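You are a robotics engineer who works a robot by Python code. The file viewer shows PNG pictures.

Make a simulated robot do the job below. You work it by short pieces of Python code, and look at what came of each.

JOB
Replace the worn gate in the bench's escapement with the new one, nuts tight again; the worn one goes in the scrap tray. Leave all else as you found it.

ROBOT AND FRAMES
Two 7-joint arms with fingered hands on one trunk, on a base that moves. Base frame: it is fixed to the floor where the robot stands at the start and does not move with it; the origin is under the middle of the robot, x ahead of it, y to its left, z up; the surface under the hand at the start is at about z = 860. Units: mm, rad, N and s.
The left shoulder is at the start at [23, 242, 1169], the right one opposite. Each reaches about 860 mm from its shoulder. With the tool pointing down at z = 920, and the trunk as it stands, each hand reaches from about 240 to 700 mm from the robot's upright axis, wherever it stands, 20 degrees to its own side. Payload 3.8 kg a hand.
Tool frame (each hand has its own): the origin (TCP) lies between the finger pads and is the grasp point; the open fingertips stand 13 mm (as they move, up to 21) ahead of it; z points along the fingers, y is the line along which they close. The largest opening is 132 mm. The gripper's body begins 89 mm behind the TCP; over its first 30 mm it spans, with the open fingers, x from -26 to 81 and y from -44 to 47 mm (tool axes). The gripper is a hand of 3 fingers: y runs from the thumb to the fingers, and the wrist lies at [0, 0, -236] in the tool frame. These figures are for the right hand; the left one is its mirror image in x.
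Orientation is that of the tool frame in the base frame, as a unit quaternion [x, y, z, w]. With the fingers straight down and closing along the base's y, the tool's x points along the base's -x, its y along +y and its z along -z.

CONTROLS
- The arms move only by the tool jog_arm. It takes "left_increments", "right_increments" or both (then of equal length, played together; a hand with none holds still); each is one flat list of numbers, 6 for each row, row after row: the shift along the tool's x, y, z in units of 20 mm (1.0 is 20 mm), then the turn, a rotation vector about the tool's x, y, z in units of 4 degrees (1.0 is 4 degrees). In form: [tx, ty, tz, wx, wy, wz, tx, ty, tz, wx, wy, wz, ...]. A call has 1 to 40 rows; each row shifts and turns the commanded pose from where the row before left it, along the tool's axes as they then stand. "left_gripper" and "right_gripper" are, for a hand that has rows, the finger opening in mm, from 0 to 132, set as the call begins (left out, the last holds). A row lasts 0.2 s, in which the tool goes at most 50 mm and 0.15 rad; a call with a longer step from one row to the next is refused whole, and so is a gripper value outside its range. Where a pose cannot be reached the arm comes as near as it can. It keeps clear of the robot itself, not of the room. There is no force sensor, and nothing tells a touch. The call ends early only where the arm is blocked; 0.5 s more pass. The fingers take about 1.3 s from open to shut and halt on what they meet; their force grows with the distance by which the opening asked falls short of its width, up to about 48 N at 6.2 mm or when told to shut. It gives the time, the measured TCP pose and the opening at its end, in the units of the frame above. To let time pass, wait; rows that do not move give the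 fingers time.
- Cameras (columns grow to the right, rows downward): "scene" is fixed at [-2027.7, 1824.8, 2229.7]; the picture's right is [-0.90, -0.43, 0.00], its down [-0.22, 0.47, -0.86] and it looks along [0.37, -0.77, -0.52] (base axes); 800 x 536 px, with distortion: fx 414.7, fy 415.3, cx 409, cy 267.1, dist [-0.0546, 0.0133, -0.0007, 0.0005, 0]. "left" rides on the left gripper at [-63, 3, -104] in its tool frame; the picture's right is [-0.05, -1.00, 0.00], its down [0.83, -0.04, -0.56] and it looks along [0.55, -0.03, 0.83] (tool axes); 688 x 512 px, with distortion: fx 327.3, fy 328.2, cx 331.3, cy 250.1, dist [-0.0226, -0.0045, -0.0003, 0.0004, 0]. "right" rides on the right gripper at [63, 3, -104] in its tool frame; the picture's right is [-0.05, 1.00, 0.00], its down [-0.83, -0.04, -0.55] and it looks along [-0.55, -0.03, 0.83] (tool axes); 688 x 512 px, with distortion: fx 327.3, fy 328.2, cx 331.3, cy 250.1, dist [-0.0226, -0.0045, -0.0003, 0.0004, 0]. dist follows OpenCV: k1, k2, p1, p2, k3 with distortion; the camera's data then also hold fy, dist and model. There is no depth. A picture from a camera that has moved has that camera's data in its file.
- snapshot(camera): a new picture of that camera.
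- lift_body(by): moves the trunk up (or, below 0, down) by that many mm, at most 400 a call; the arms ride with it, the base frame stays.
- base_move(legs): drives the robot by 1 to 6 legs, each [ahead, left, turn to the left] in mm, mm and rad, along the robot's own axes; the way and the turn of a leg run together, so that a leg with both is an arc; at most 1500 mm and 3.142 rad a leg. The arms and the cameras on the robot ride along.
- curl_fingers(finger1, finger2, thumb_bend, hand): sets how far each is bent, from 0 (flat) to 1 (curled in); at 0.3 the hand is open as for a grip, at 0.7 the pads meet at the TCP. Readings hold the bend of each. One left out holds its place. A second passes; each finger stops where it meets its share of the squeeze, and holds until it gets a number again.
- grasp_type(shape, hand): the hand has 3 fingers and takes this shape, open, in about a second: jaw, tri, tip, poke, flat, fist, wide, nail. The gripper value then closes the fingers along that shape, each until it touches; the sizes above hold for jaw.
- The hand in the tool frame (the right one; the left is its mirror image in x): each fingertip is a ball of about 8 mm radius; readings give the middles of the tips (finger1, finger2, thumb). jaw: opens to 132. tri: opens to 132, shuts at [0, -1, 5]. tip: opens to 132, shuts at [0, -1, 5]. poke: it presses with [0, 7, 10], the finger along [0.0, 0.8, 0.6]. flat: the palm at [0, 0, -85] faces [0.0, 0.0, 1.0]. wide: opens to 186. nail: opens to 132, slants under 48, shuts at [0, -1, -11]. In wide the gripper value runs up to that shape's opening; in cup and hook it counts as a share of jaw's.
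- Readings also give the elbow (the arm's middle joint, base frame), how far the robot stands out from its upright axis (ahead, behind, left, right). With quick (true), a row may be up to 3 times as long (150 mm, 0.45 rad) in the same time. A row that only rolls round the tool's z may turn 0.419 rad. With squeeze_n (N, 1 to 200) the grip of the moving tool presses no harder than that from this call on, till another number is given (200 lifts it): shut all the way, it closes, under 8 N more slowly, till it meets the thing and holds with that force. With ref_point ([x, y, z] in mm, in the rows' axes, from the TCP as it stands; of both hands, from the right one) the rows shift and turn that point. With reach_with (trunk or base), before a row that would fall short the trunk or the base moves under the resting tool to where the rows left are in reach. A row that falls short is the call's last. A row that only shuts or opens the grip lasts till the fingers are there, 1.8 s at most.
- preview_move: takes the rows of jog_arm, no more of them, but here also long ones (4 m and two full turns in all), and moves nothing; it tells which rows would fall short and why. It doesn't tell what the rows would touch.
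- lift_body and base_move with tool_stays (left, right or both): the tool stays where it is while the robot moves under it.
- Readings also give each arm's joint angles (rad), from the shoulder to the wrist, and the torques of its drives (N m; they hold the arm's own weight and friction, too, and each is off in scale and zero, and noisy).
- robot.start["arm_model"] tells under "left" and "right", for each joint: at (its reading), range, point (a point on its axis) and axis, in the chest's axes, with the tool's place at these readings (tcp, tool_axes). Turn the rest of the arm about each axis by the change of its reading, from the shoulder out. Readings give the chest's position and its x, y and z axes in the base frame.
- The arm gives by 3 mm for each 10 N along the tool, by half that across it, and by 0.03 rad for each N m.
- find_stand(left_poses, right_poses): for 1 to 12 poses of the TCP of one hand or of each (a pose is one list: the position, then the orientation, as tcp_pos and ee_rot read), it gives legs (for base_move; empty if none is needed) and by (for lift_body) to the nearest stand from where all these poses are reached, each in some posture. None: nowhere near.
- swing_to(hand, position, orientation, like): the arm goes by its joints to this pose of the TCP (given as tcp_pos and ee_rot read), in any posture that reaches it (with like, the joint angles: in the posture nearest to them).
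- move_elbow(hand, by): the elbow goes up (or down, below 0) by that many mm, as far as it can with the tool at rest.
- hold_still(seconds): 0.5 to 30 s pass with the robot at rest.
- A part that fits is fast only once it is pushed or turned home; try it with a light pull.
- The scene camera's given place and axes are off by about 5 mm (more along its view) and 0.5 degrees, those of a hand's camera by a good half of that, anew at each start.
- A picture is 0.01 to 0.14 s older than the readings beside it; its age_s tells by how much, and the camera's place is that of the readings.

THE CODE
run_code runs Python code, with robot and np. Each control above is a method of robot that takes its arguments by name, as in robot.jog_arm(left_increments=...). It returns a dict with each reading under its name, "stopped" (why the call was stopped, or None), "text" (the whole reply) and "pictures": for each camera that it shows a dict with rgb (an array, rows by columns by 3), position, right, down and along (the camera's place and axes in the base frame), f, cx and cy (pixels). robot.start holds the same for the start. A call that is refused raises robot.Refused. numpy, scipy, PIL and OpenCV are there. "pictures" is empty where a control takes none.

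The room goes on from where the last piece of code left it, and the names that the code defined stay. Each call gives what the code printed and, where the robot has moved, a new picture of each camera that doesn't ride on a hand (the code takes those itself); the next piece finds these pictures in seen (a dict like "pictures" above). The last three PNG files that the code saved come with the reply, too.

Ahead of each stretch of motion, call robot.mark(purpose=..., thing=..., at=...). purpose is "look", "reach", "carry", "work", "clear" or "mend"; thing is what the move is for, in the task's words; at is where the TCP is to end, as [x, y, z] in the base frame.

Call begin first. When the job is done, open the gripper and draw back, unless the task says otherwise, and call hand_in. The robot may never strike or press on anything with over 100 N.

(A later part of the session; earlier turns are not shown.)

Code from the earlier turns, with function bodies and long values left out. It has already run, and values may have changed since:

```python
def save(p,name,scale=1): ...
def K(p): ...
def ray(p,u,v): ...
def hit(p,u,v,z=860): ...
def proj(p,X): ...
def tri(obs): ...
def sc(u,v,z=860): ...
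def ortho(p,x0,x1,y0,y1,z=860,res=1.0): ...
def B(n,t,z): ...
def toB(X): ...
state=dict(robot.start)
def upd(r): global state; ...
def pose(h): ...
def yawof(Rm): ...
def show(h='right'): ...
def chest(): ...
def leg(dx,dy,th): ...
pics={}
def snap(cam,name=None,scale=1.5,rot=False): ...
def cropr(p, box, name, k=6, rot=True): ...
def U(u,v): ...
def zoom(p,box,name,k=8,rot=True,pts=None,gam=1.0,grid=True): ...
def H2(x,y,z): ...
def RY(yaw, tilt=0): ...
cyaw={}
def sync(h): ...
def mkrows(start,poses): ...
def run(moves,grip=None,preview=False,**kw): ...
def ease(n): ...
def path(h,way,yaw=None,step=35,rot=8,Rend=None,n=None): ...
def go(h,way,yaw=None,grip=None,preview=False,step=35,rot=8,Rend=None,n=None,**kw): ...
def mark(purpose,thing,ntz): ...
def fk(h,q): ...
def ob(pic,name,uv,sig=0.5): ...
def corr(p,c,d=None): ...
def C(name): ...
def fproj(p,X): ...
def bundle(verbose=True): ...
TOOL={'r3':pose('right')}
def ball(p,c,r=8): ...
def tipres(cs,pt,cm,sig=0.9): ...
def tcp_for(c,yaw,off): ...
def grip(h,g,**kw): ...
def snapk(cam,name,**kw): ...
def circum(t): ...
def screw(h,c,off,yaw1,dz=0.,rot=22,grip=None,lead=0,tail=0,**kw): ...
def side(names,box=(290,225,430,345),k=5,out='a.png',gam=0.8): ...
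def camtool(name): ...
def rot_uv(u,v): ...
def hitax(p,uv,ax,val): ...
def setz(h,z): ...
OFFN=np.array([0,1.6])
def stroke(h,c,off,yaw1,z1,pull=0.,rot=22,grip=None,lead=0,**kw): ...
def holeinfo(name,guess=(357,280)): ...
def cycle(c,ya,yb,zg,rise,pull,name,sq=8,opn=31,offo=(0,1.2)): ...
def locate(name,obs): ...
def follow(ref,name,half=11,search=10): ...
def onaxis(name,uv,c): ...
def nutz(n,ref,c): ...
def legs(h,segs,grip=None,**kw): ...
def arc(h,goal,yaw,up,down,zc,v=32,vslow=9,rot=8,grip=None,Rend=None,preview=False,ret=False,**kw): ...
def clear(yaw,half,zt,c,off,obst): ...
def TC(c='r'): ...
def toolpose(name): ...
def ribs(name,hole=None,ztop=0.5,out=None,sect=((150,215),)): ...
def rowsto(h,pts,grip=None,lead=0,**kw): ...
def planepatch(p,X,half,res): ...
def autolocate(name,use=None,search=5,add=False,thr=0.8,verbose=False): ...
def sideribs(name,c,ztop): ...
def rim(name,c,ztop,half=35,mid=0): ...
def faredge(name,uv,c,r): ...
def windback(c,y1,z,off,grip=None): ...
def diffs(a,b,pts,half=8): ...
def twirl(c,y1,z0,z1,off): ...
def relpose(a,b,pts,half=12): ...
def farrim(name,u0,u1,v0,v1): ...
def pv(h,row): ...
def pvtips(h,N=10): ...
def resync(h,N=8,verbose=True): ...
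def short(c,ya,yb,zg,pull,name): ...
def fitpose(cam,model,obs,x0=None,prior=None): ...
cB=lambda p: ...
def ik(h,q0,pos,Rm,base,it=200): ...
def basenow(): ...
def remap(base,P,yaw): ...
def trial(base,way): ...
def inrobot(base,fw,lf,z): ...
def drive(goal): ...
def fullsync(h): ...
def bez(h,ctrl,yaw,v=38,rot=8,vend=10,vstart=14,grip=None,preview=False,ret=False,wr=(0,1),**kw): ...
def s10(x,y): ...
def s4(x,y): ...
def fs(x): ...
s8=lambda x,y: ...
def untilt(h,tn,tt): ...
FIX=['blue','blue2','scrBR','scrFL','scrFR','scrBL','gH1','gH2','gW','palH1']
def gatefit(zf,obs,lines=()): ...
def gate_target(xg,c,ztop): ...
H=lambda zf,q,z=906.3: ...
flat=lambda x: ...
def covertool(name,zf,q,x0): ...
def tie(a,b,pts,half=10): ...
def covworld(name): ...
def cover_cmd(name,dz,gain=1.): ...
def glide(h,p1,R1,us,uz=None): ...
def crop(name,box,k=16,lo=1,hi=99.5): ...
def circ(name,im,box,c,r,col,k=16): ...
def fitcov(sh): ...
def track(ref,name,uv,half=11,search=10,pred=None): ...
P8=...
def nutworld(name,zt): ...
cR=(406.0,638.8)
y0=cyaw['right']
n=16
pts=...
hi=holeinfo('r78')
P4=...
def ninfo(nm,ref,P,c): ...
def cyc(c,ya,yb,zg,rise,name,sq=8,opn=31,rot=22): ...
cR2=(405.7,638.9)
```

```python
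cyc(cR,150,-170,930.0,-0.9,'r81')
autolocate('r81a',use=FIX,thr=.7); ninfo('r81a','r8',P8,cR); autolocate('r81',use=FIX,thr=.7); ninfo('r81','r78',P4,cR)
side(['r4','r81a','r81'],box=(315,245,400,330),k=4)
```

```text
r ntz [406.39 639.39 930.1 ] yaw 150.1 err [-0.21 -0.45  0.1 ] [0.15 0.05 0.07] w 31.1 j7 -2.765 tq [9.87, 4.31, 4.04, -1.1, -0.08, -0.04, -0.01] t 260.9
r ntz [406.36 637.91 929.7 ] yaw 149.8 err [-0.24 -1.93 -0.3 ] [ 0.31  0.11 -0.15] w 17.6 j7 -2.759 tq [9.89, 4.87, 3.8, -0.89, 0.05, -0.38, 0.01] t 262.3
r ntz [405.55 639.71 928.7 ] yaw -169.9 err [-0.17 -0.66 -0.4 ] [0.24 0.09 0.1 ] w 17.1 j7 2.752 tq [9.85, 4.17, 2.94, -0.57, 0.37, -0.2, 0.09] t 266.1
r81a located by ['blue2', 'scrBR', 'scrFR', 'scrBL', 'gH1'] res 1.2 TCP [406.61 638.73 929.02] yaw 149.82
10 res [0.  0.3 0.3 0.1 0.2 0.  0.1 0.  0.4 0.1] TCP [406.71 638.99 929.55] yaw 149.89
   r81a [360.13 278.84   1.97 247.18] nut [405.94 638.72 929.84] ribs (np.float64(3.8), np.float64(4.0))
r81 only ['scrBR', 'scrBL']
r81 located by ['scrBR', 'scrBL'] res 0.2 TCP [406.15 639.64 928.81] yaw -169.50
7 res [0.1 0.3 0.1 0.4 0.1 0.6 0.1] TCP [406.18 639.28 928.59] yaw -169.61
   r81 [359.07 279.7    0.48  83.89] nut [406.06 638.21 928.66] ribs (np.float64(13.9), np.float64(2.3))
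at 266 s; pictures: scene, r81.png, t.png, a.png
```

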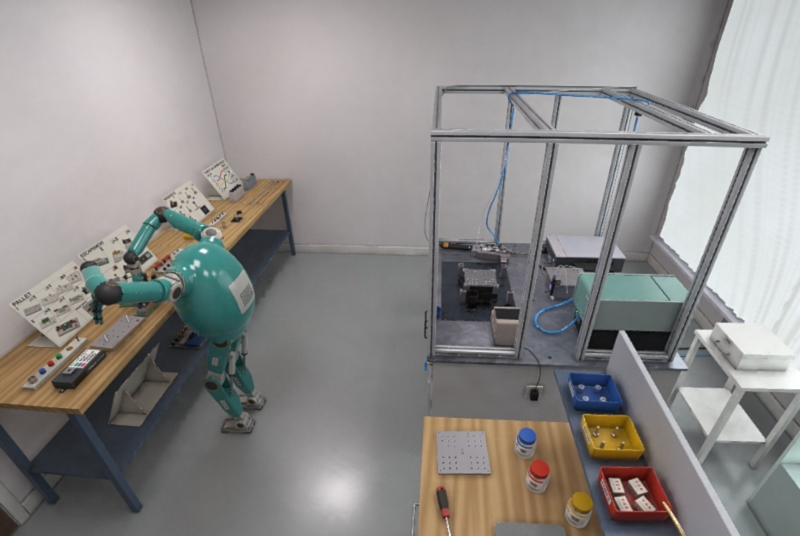

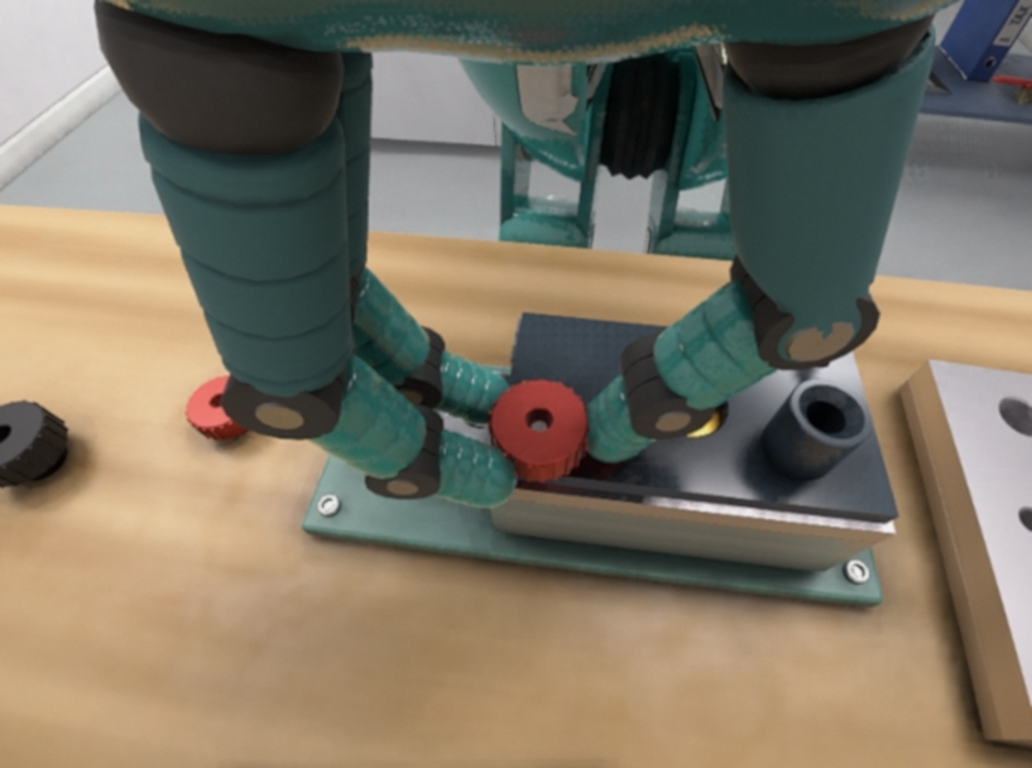

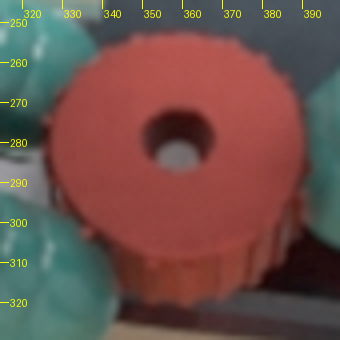

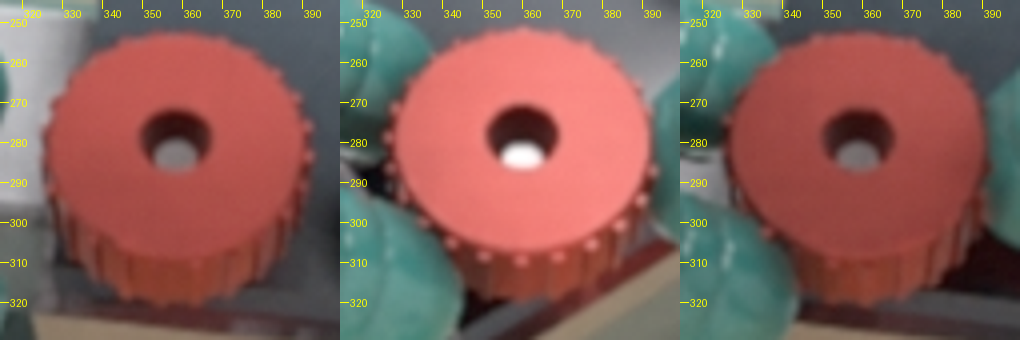

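```python
def tq7(n=8):
    v=[]
    for i in range(n):
        r=robot.snapshot(camera='right'); 
        if 'right_joint torques' in r: v.append(r['right_joint torques'][6])
    return np.round(v,2)
screw('right',cR,(0,1.2),110,dz=setz('right',929.2),rot=24,grip=31,lead=1)
grip('right',0,squeeze_n=12)
stroke('right',cR,OFFN,10,929.0,rot=22)
snapk('right','r82'); print(holeinfo('r82'),ribs('r82',sect=((170,230),))[:2],tq7(3))
```

```text
r ntz [404.77 637.65 928.1 ] yaw 110.5 err [-2.36 -1.56 -1.1 ] [-0.16  0.16  0.48] w 31.1 j7 -2.07 tq [9.93, 4.25, 4.05, -1.19, 0.06, -0.06, 0.04] t 270.4
r ntz [405.23 638.02 927.8 ] yaw 110.1 err [-1.9  -1.19 -1.4 ] [-0.08  0.24  0.12] w 17.9 j7 -2.066 tq [9.96, 4.55, 3.93, -0.51, 0.17, -0.21, 0.01] t 271.9
r ntz [405.61 637.34 927.7 ] yaw 10.1 err [-0.67  0.11 -1.3 ] [ 0.56 -0.17  0.1 ] w 17.2 j7 -0.326 tq [10.4, 6.66, 3.58, -1.61, -0.41, -0.44, 0.1] t 273.8
[355.89 279.91   0.15  57.61] (np.float64(8.4), np.float64(1.8)) []
at 274 s; pictures: scene, r82.png
```

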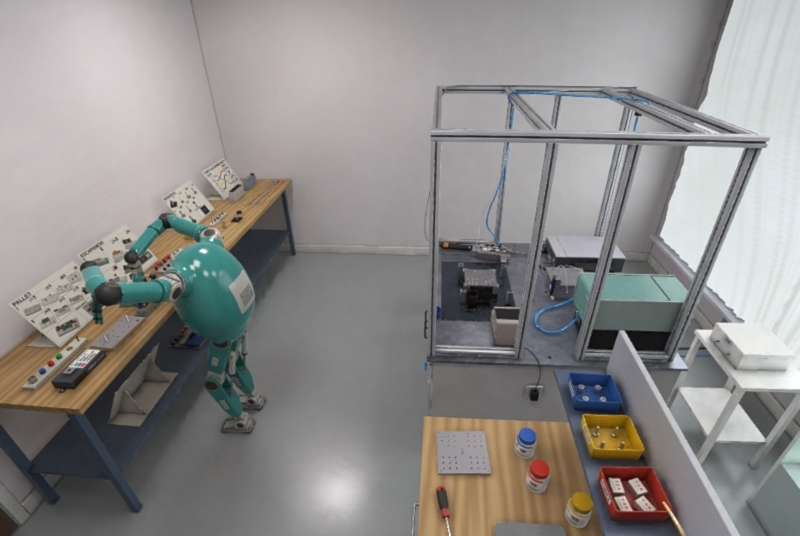

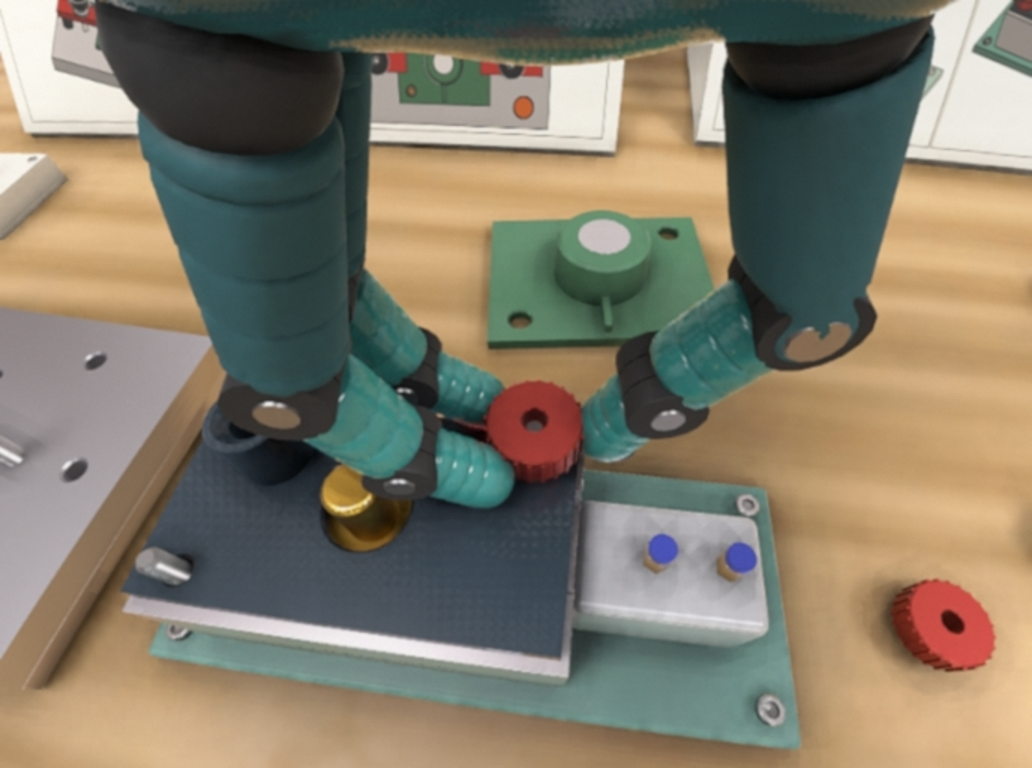

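```python
stroke('right',cR,OFFN,-42,929.0,rot=16)
snapk('right','r83'); print(holeinfo('r83'),ribs('r83',sect=((170,230),))[:2],ribs('r82',sect=((170,230),))[:2],state['right_fingertips'])
side(['r82','r83'],box=(315,245,400,330),k=6)
```

```text
r ntz [403.62 637.45 929.2 ] yaw -42.3 err [-1.31 -0.16  0.2 ] [ 0.29 -0.18 -0.31] w 17.0 j7 0.585 tq [10.81, 6.52, 3.13, -1.82, 0.04, -1.07, 0.07] t 275.2
[356.56 281.3    0.14  55.37] (np.float64(7.1), np.float64(0.9)) (np.float64(8.4), np.float64(1.8)) [[12.4, 15.6, 4.8], [-12.1, 15.8, 5.1], [-0.4, -17.2, 4.2]]
at 275 s; pictures: scene, r83.png, t.png, a.png
```

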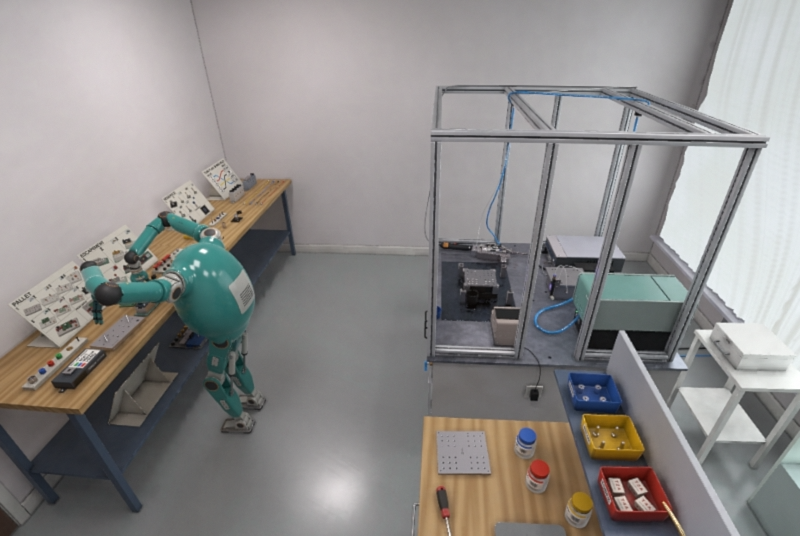

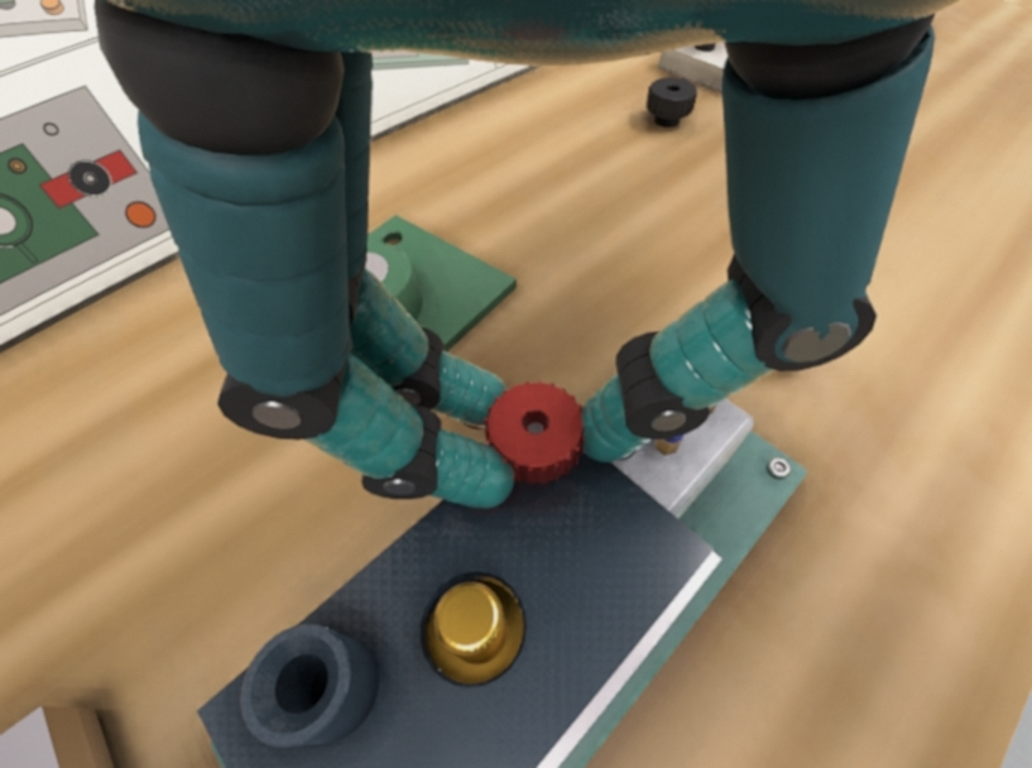

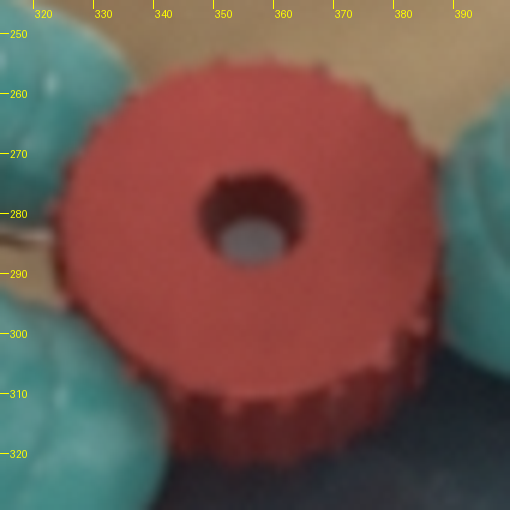

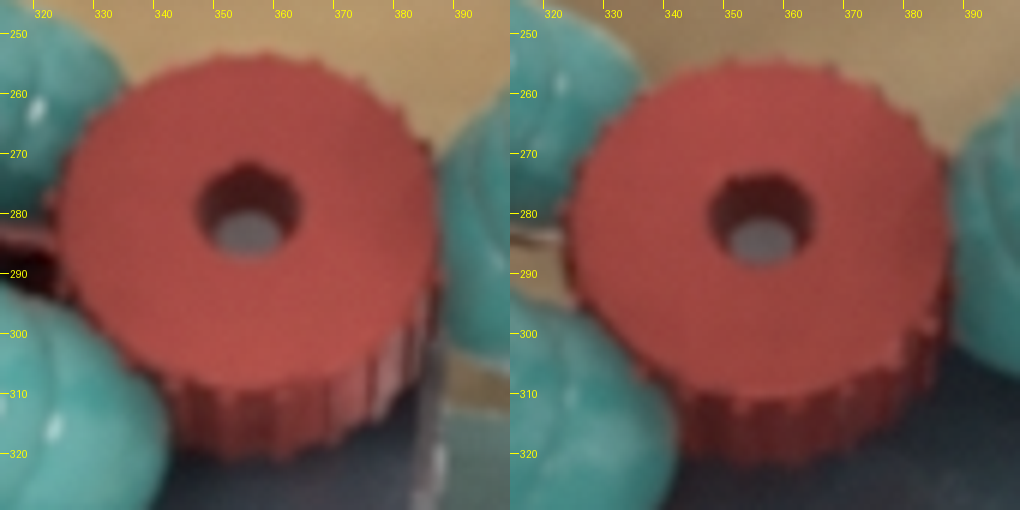

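```python
stroke('right',cR,OFFN,-94,928.8,rot=16)
snapk('right','r84'); print(holeinfo('r84'),ribs('r84',sect=((170,230),))[:2],state['right_fingertips'])
side(['r83','r84'],box=(315,245,400,330),k=6)
```

```text
r ntz [404.75 637.88 927.8 ] yaw -93.8 err [ 0.34 -1.03 -1.  ] [ 0.38 -0.17  0.24] w 15.4 j7 1.47 tq [9.98, 5.39, 2.78, -1.57, -0.14, -0.46, 0.1] t 276.4
[357.05 282.39  -0.21 222.25] (np.float64(4.3), np.float64(3.4)) [[12.8, 14.2, 5.1], [-12.5, 13.8, 4.5], [-0.4, -15.3, 4.1]]
at 276 s; pictures: scene, r84.png, t.png, a.png
```

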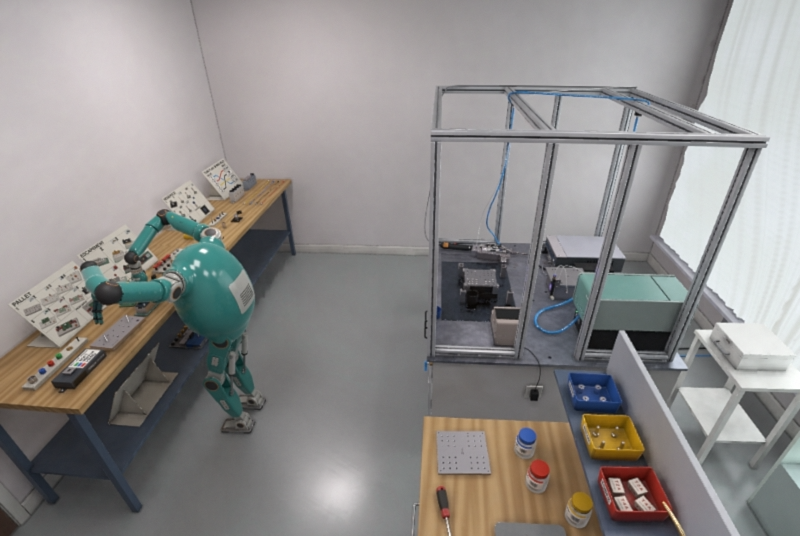

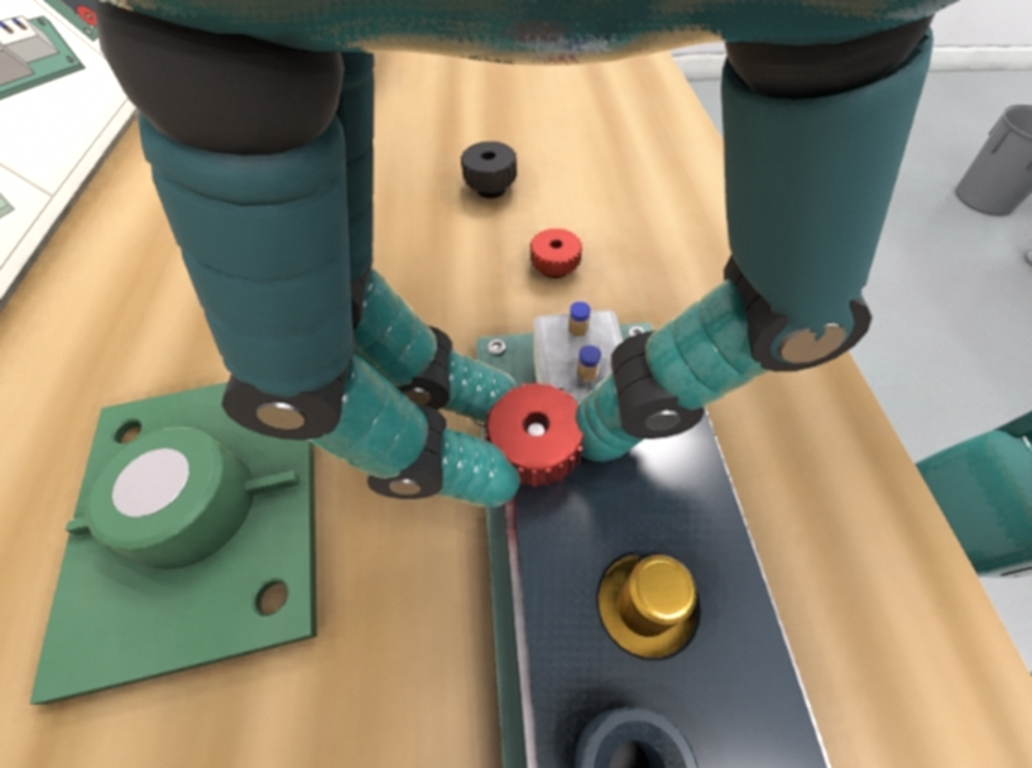

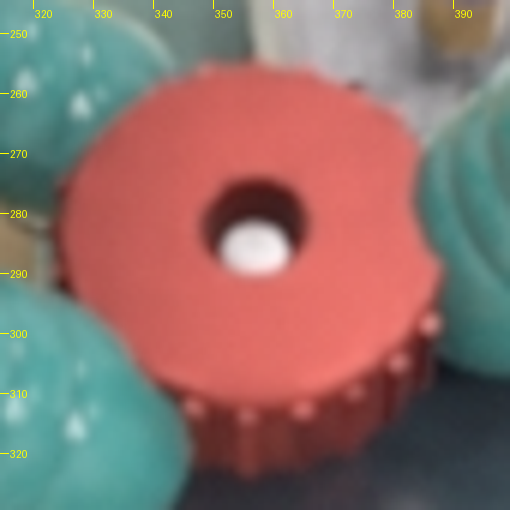

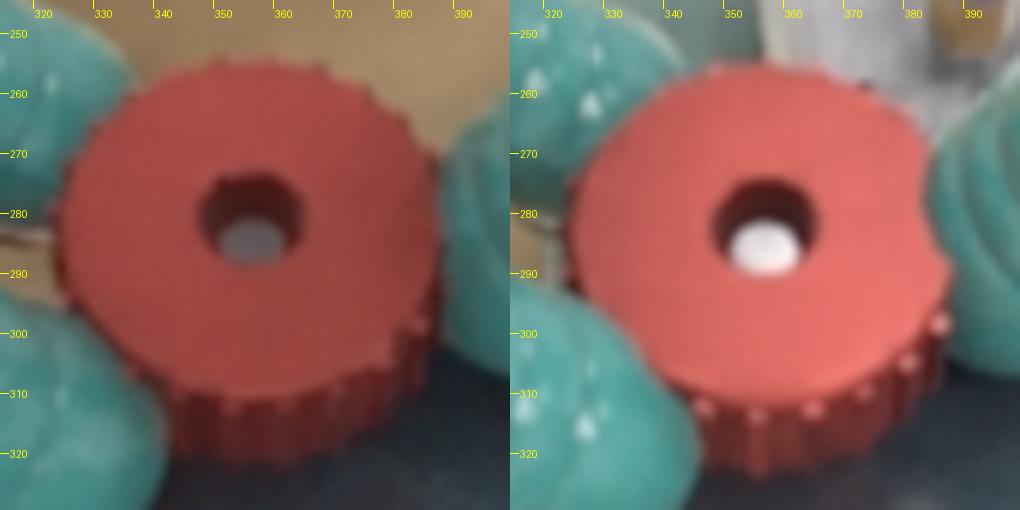

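```python
stroke('right',cR,OFFN,-116,928.8,rot=8,grip=0,lead=1,squeeze_n=22)
snapk('right','r85'); print(holeinfo('r85'),ribs('r85',sect=((170,230),))[:2],state['right_fingertips'])
side(['r84','r85'],box=(315,245,400,330),k=6)
```

```text
r ntz [404.25 637.96 928.  ] yaw -115.9 err [-0.32 -1.54 -0.8 ] [ 0.08 -0.21  0.14] w 13.8 j7 1.85 tq [11.16, 4.99, 4.21, -2.95, -0.21, 0.38, 0.17] t 277.6
[356.06 282.35  -0.66 233.43] (np.float64(3.6), np.float64(3.3)) [[11.7, 11.9, 4.3], [-12.4, 9.5, 2.7], [-0.5, -12.9, 2.3]]
at 278 s; pictures: scene, r85.png, t.png, a.png
```

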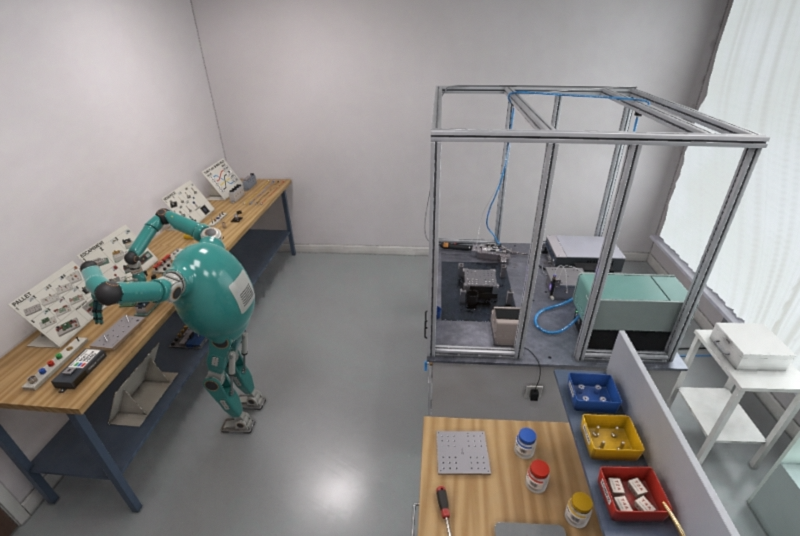

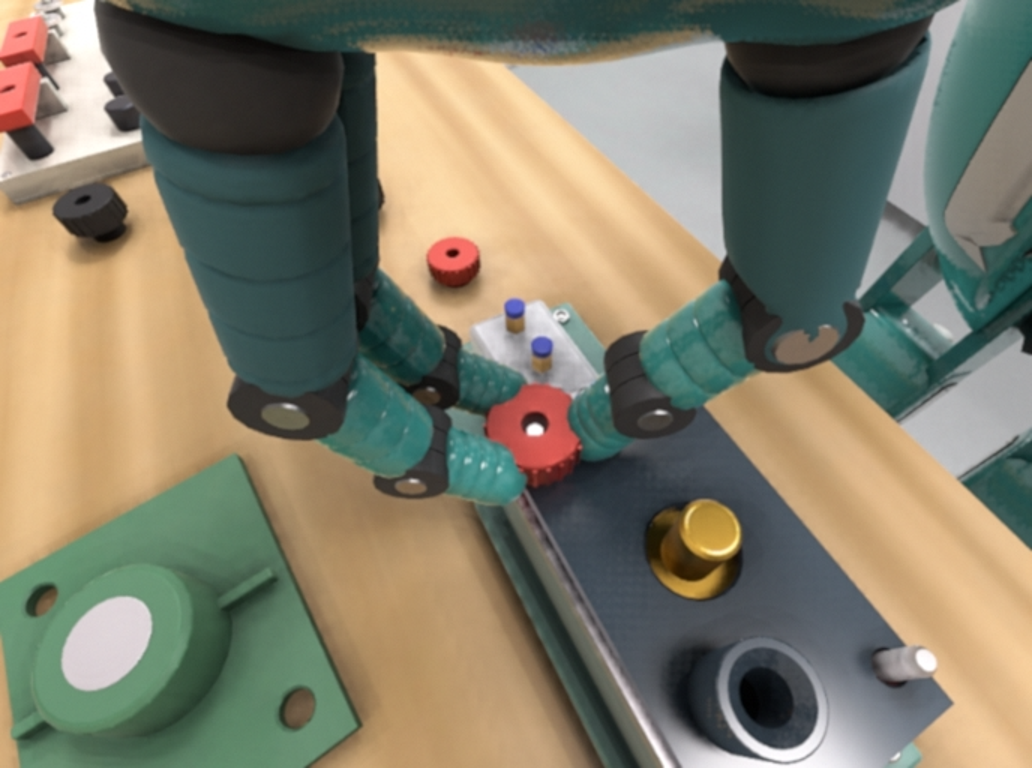

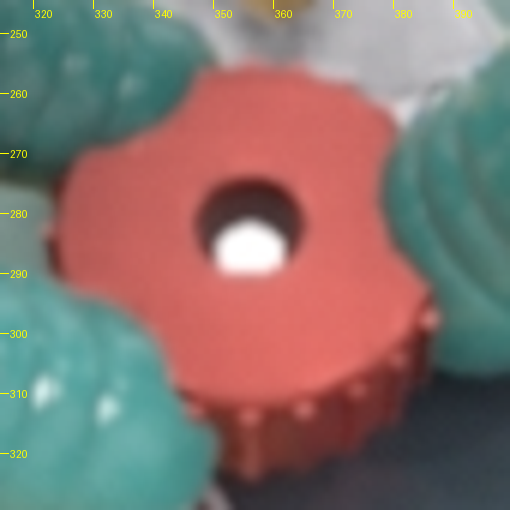

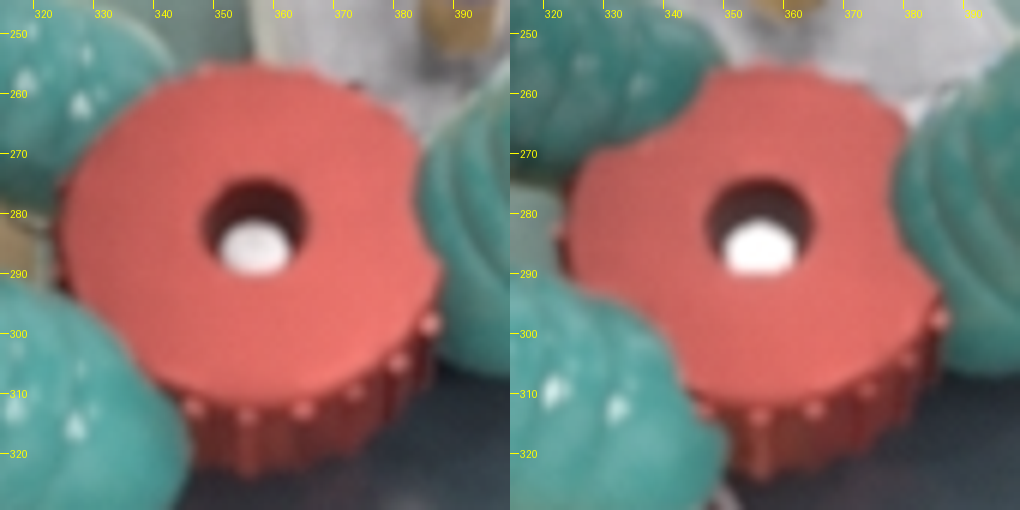

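```python
stroke('right',cR,OFFN,-138,928.8,rot=8)
snapk('right','r86'); print(holeinfo('r86'),ribs('r86',sect=((170,230),))[:2],state['right_fingertips'])
side(['r85','r86'],box=(315,245,400,330),k=6)
```

```text
r ntz [404.4  639.51 927.1 ] yaw -138.0 err [-0.53 -0.48 -1.7 ] [ 0.06 -0.34  0.02] w 13.8 j7 2.231 tq [10.64, 6.67, 2.92, -3.07, -0.44, -0.24, 0.21] t 278.5
[356.54 282.33  -0.39 232.01] (np.float64(1.8), np.float64(2.3)) [[11.7, 11.9, 4.3], [-12.4, 9.5, 2.7], [-0.5, -12.9, 2.3]]
at 278 s; pictures: scene, r86.png, t.png, a.png
```

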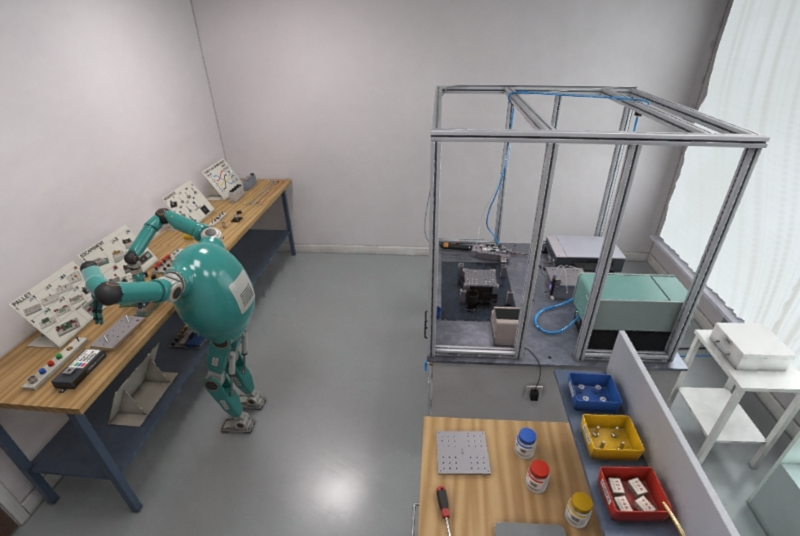

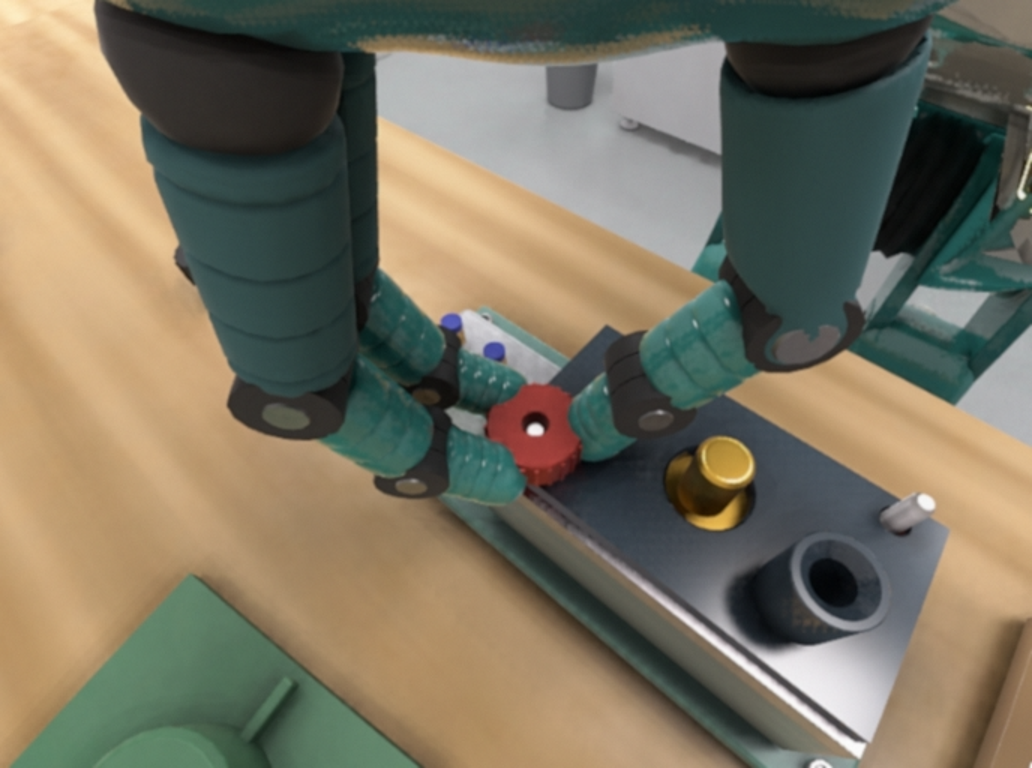

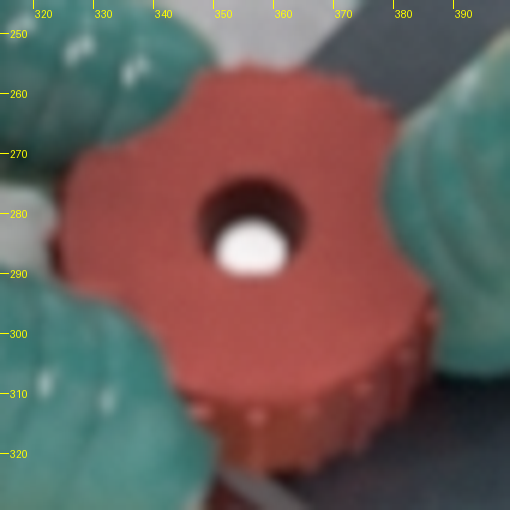

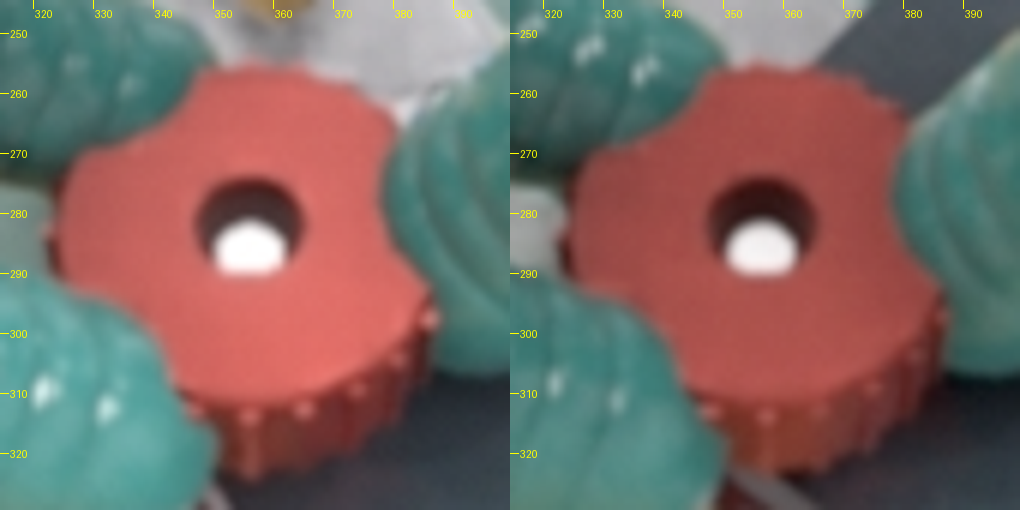

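```python
stroke('right',cR,OFFN,-169.5,928.8,rot=8)
snapk('right','r87'); autolocate('r87',use=FIX,thr=.7); ninfo('r87','r78',P4,cR); print(state['right_fingertips'])
side(['r4','r86','r87'],box=(315,245,400,330),k=5)
```

```text
r ntz [404.93 640.91 927.6 ] yaw -169.5 err [-0.77  0.53 -1.2 ] [ 0.24  0.09 -0.04] w 12.3 j7 2.752 tq [9.69, 5.74, 2.7, -1.38, 0.22, -0.47, 0.07] t 280.0
r87 only ['scrBR', 'scrBL']
r87 located by ['scrBR', 'scrBL'] res 0.1 TCP [406.48 640.69 927.77] yaw -169.37
7 res [0.2 0.3 0.1 0.1 0.2 0.7 0.2] TCP [406.45 640.43 927.71] yaw -169.48
   r87 [356.34 278.24  -0.55 102.52] nut [406.06 638.28 928.17] ribs (np.float64(1.2), np.float64(2.8))
[[11.9, 8.8, 3.5], [-11.7, 12.7, 3.6], [-0.5, -12.9, 2.3]]
at 280 s; pictures: scene, r87.png, t.png, a.png
```

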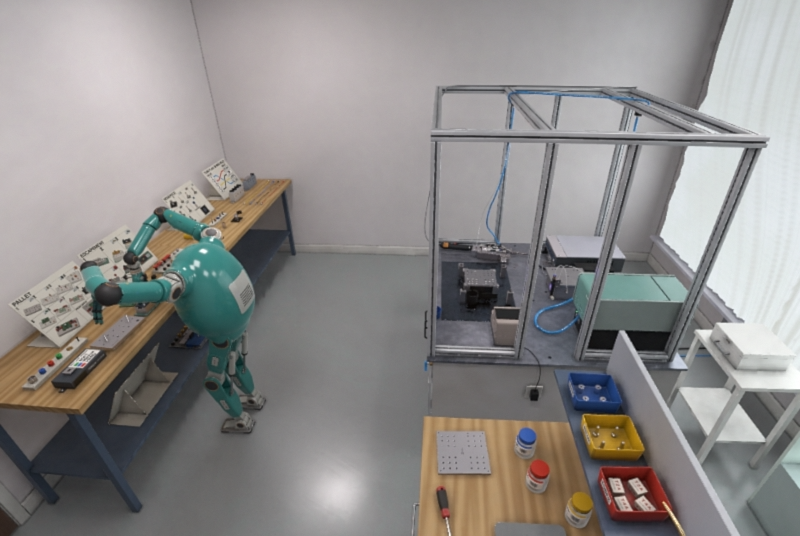

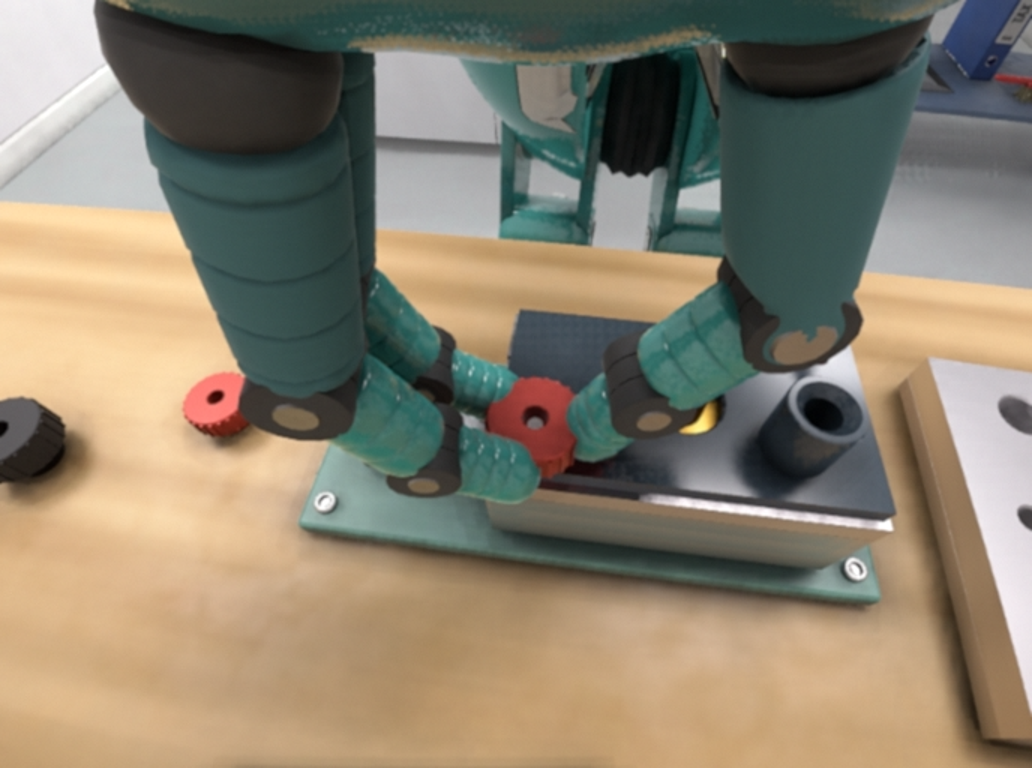

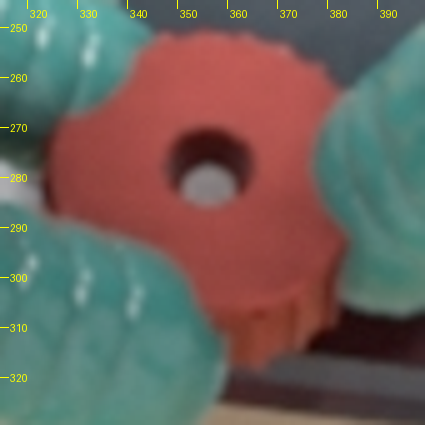

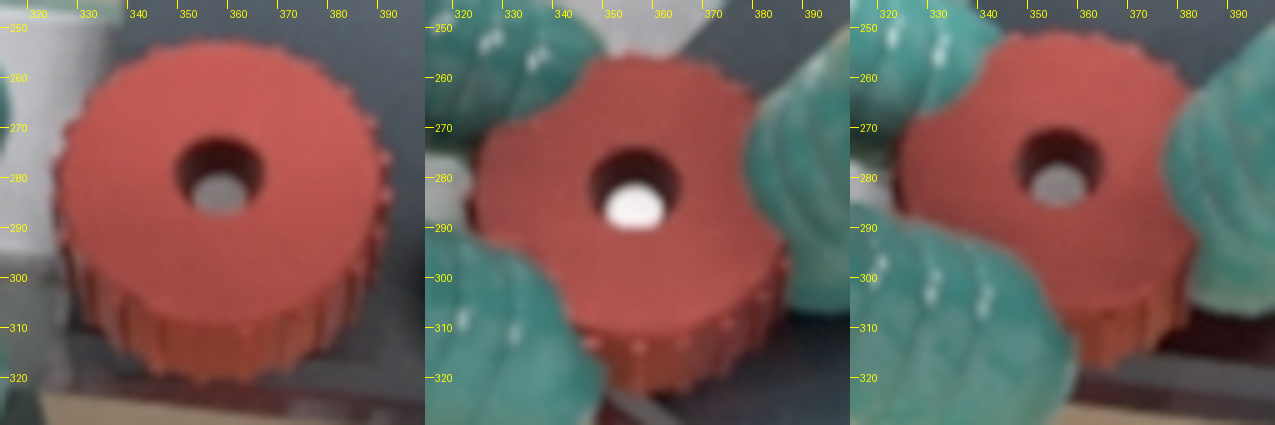

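```python
grip('right',31)
print(state['right_fingertips'])
snapk('right','r88'); autolocate('r88',use=FIX,thr=.7); ninfo('r88','r78',P4,cR)
print(ribs('r88',sect=((100,260),))[:2],ribs('r4',sect=((100,260),))[:2])
side(['r4','r88'],box=(315,245,400,330),k=7)
```

```text
r ntz [404.98 639.61 928.5 ] yaw -169.5 err [-0.73 -0.76 -0.3 ] [ 0.35  0.08 -0.04] w 31.9 j7 2.752 tq [9.6, 4.8, 3.23, -1.96, 0.02, 0.1, -0.05] t 281.4
[[11.5, 22.9, 4.7], [-11.9, 23.6, 5.3], [0.3, -23.4, 4.5]]
r88 only ['scrBR', 'scrBL']
r88 located by ['scrBR', 'scrBL'] res 0.1 TCP [405.46 639.51 928.09] yaw -169.47
drop palH 0.8; 6 res [0.1 0.4 0.1 0.2 1.  0.1] TCP [405.4 639.3 928.1] yaw -169.66
   r88 [358.86 281.36  -0.3   91.17] nut [406.06 638.25 928.25] ribs (np.float64(2.4), np.float64(3.4))
(np.float64(2.5), np.float64(3.4)) (np.float64(9.8), np.float64(3.9))
at 281 s; pictures: scene, r88.png, t.png, a.png
```

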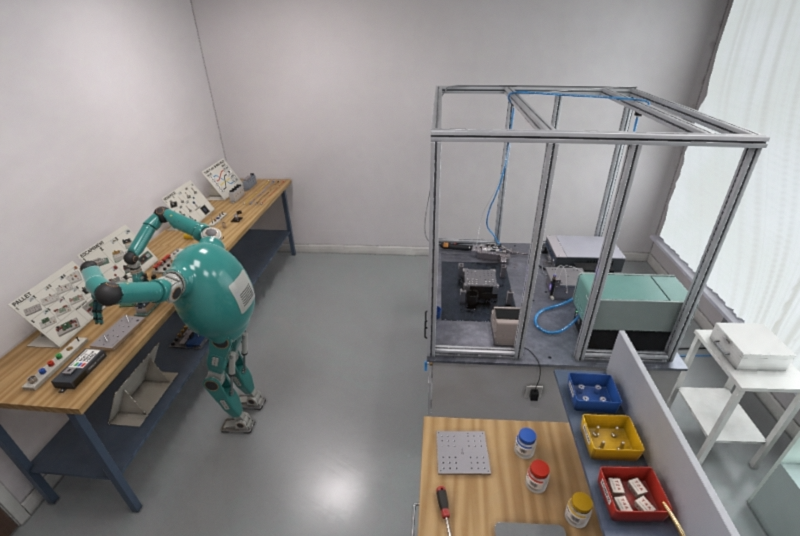

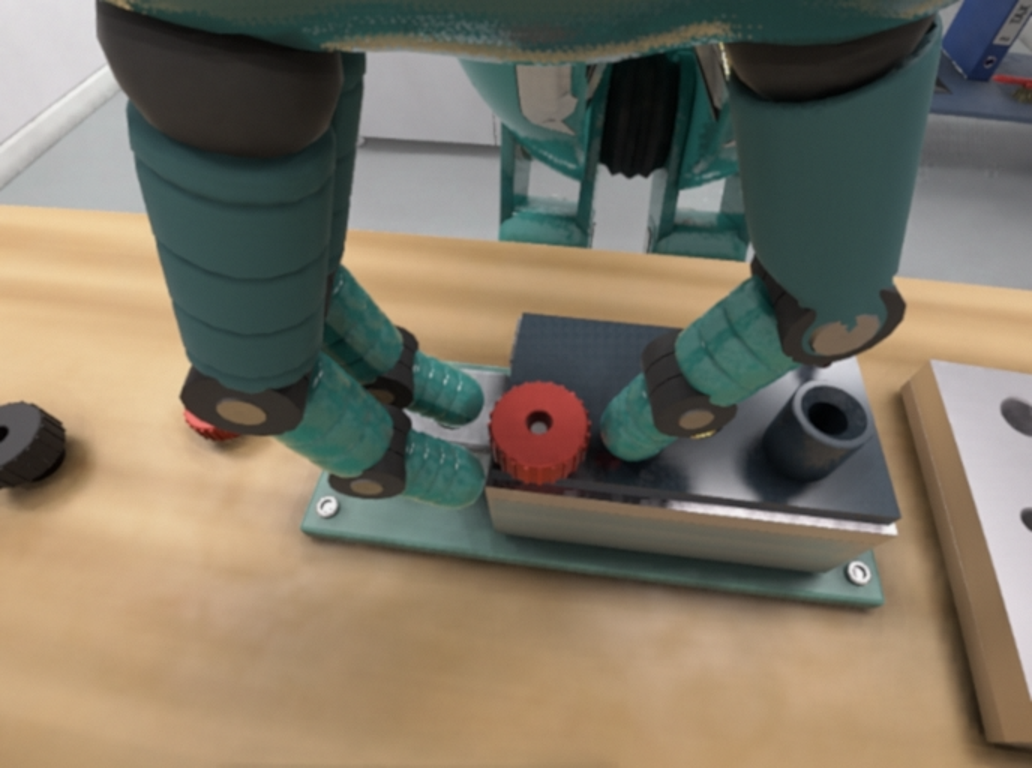

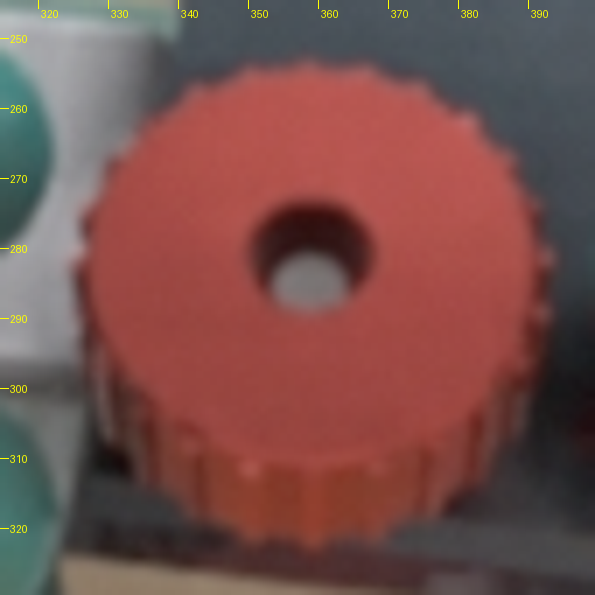

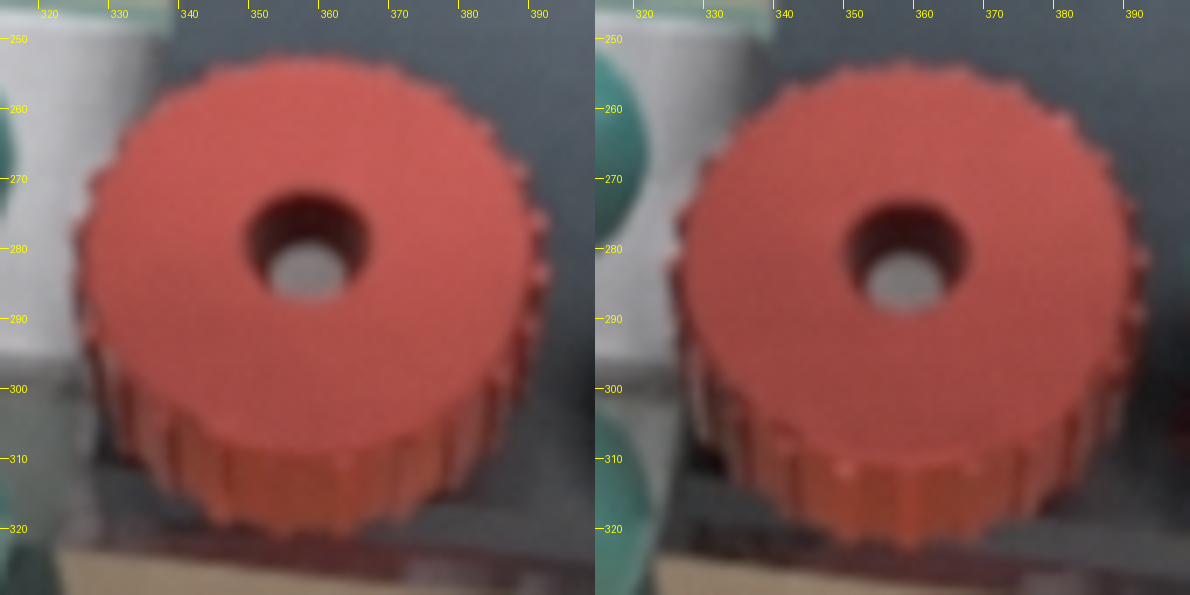

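```python
def wphase(nm,sect=((150,230),)):
    ph,a,_=ribs(nm,sect=sect); y=yawof(TOOL[nm][1]); return round(ph,1),round((y-ph)%15,1),a
screw('right',cR,(0,1.2),-90,dz=setz('right',929.3),rot=22)
snapk('right','r89'); print(holeinfo('r89'),wphase('r89'))
grip('right',0,squeeze_n=16)
stroke('right',cR,OFFN,-112,929.3,rot=8)
snapk('right','r90'); print(holeinfo('r90'),wphase('r90'),state['right_fingertips'])
side(['r89','r90'],box=(315,245,400,330),k=6)
```

```text
r ntz [405.81 637.58 927.4 ] yaw -89.8 err [ 1.01 -1.22 -1.9 ] [ 0.16 -0.03  0.19] w 31.2 j7 1.398 tq [9.96, 5.23, 3.13, -1.41, -0.16, -0.09, 0.03] t 283.0
[358.23 282.42  -0.23 169.92] (np.float64(7.2), np.float64(8.0), np.float64(3.1))
r ntz [404.07 637.49 928.6 ] yaw -90.1 err [-0.73 -1.31 -0.7 ] [ 0.07 -0.09 -0.07] w 17.1 j7 1.401 tq [9.7, 4.55, 3.19, -1.88, -0.43, 0.15, 0.06] t 284.1
r ntz [404.47 638.84 928.1 ] yaw -111.9 err [-0.05 -0.56 -1.2 ] [ 0.05 -0.1   0.12] w 15.2 j7 1.778 tq [9.95, 7.08, 2.75, -2.01, -0.31, -0.66, 0.16] t 285.2
[355.3  278.81  -0.75 227.62] (np.float64(1.3), np.float64(6.8), np.float64(2.7)) [[11.7, 12.1, 4.2], [-11.9, 14.9, 4.6], [-0.1, -13.4, 2.6]]
at 285 s; pictures: scene, r90.png, t.png, a.png
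```

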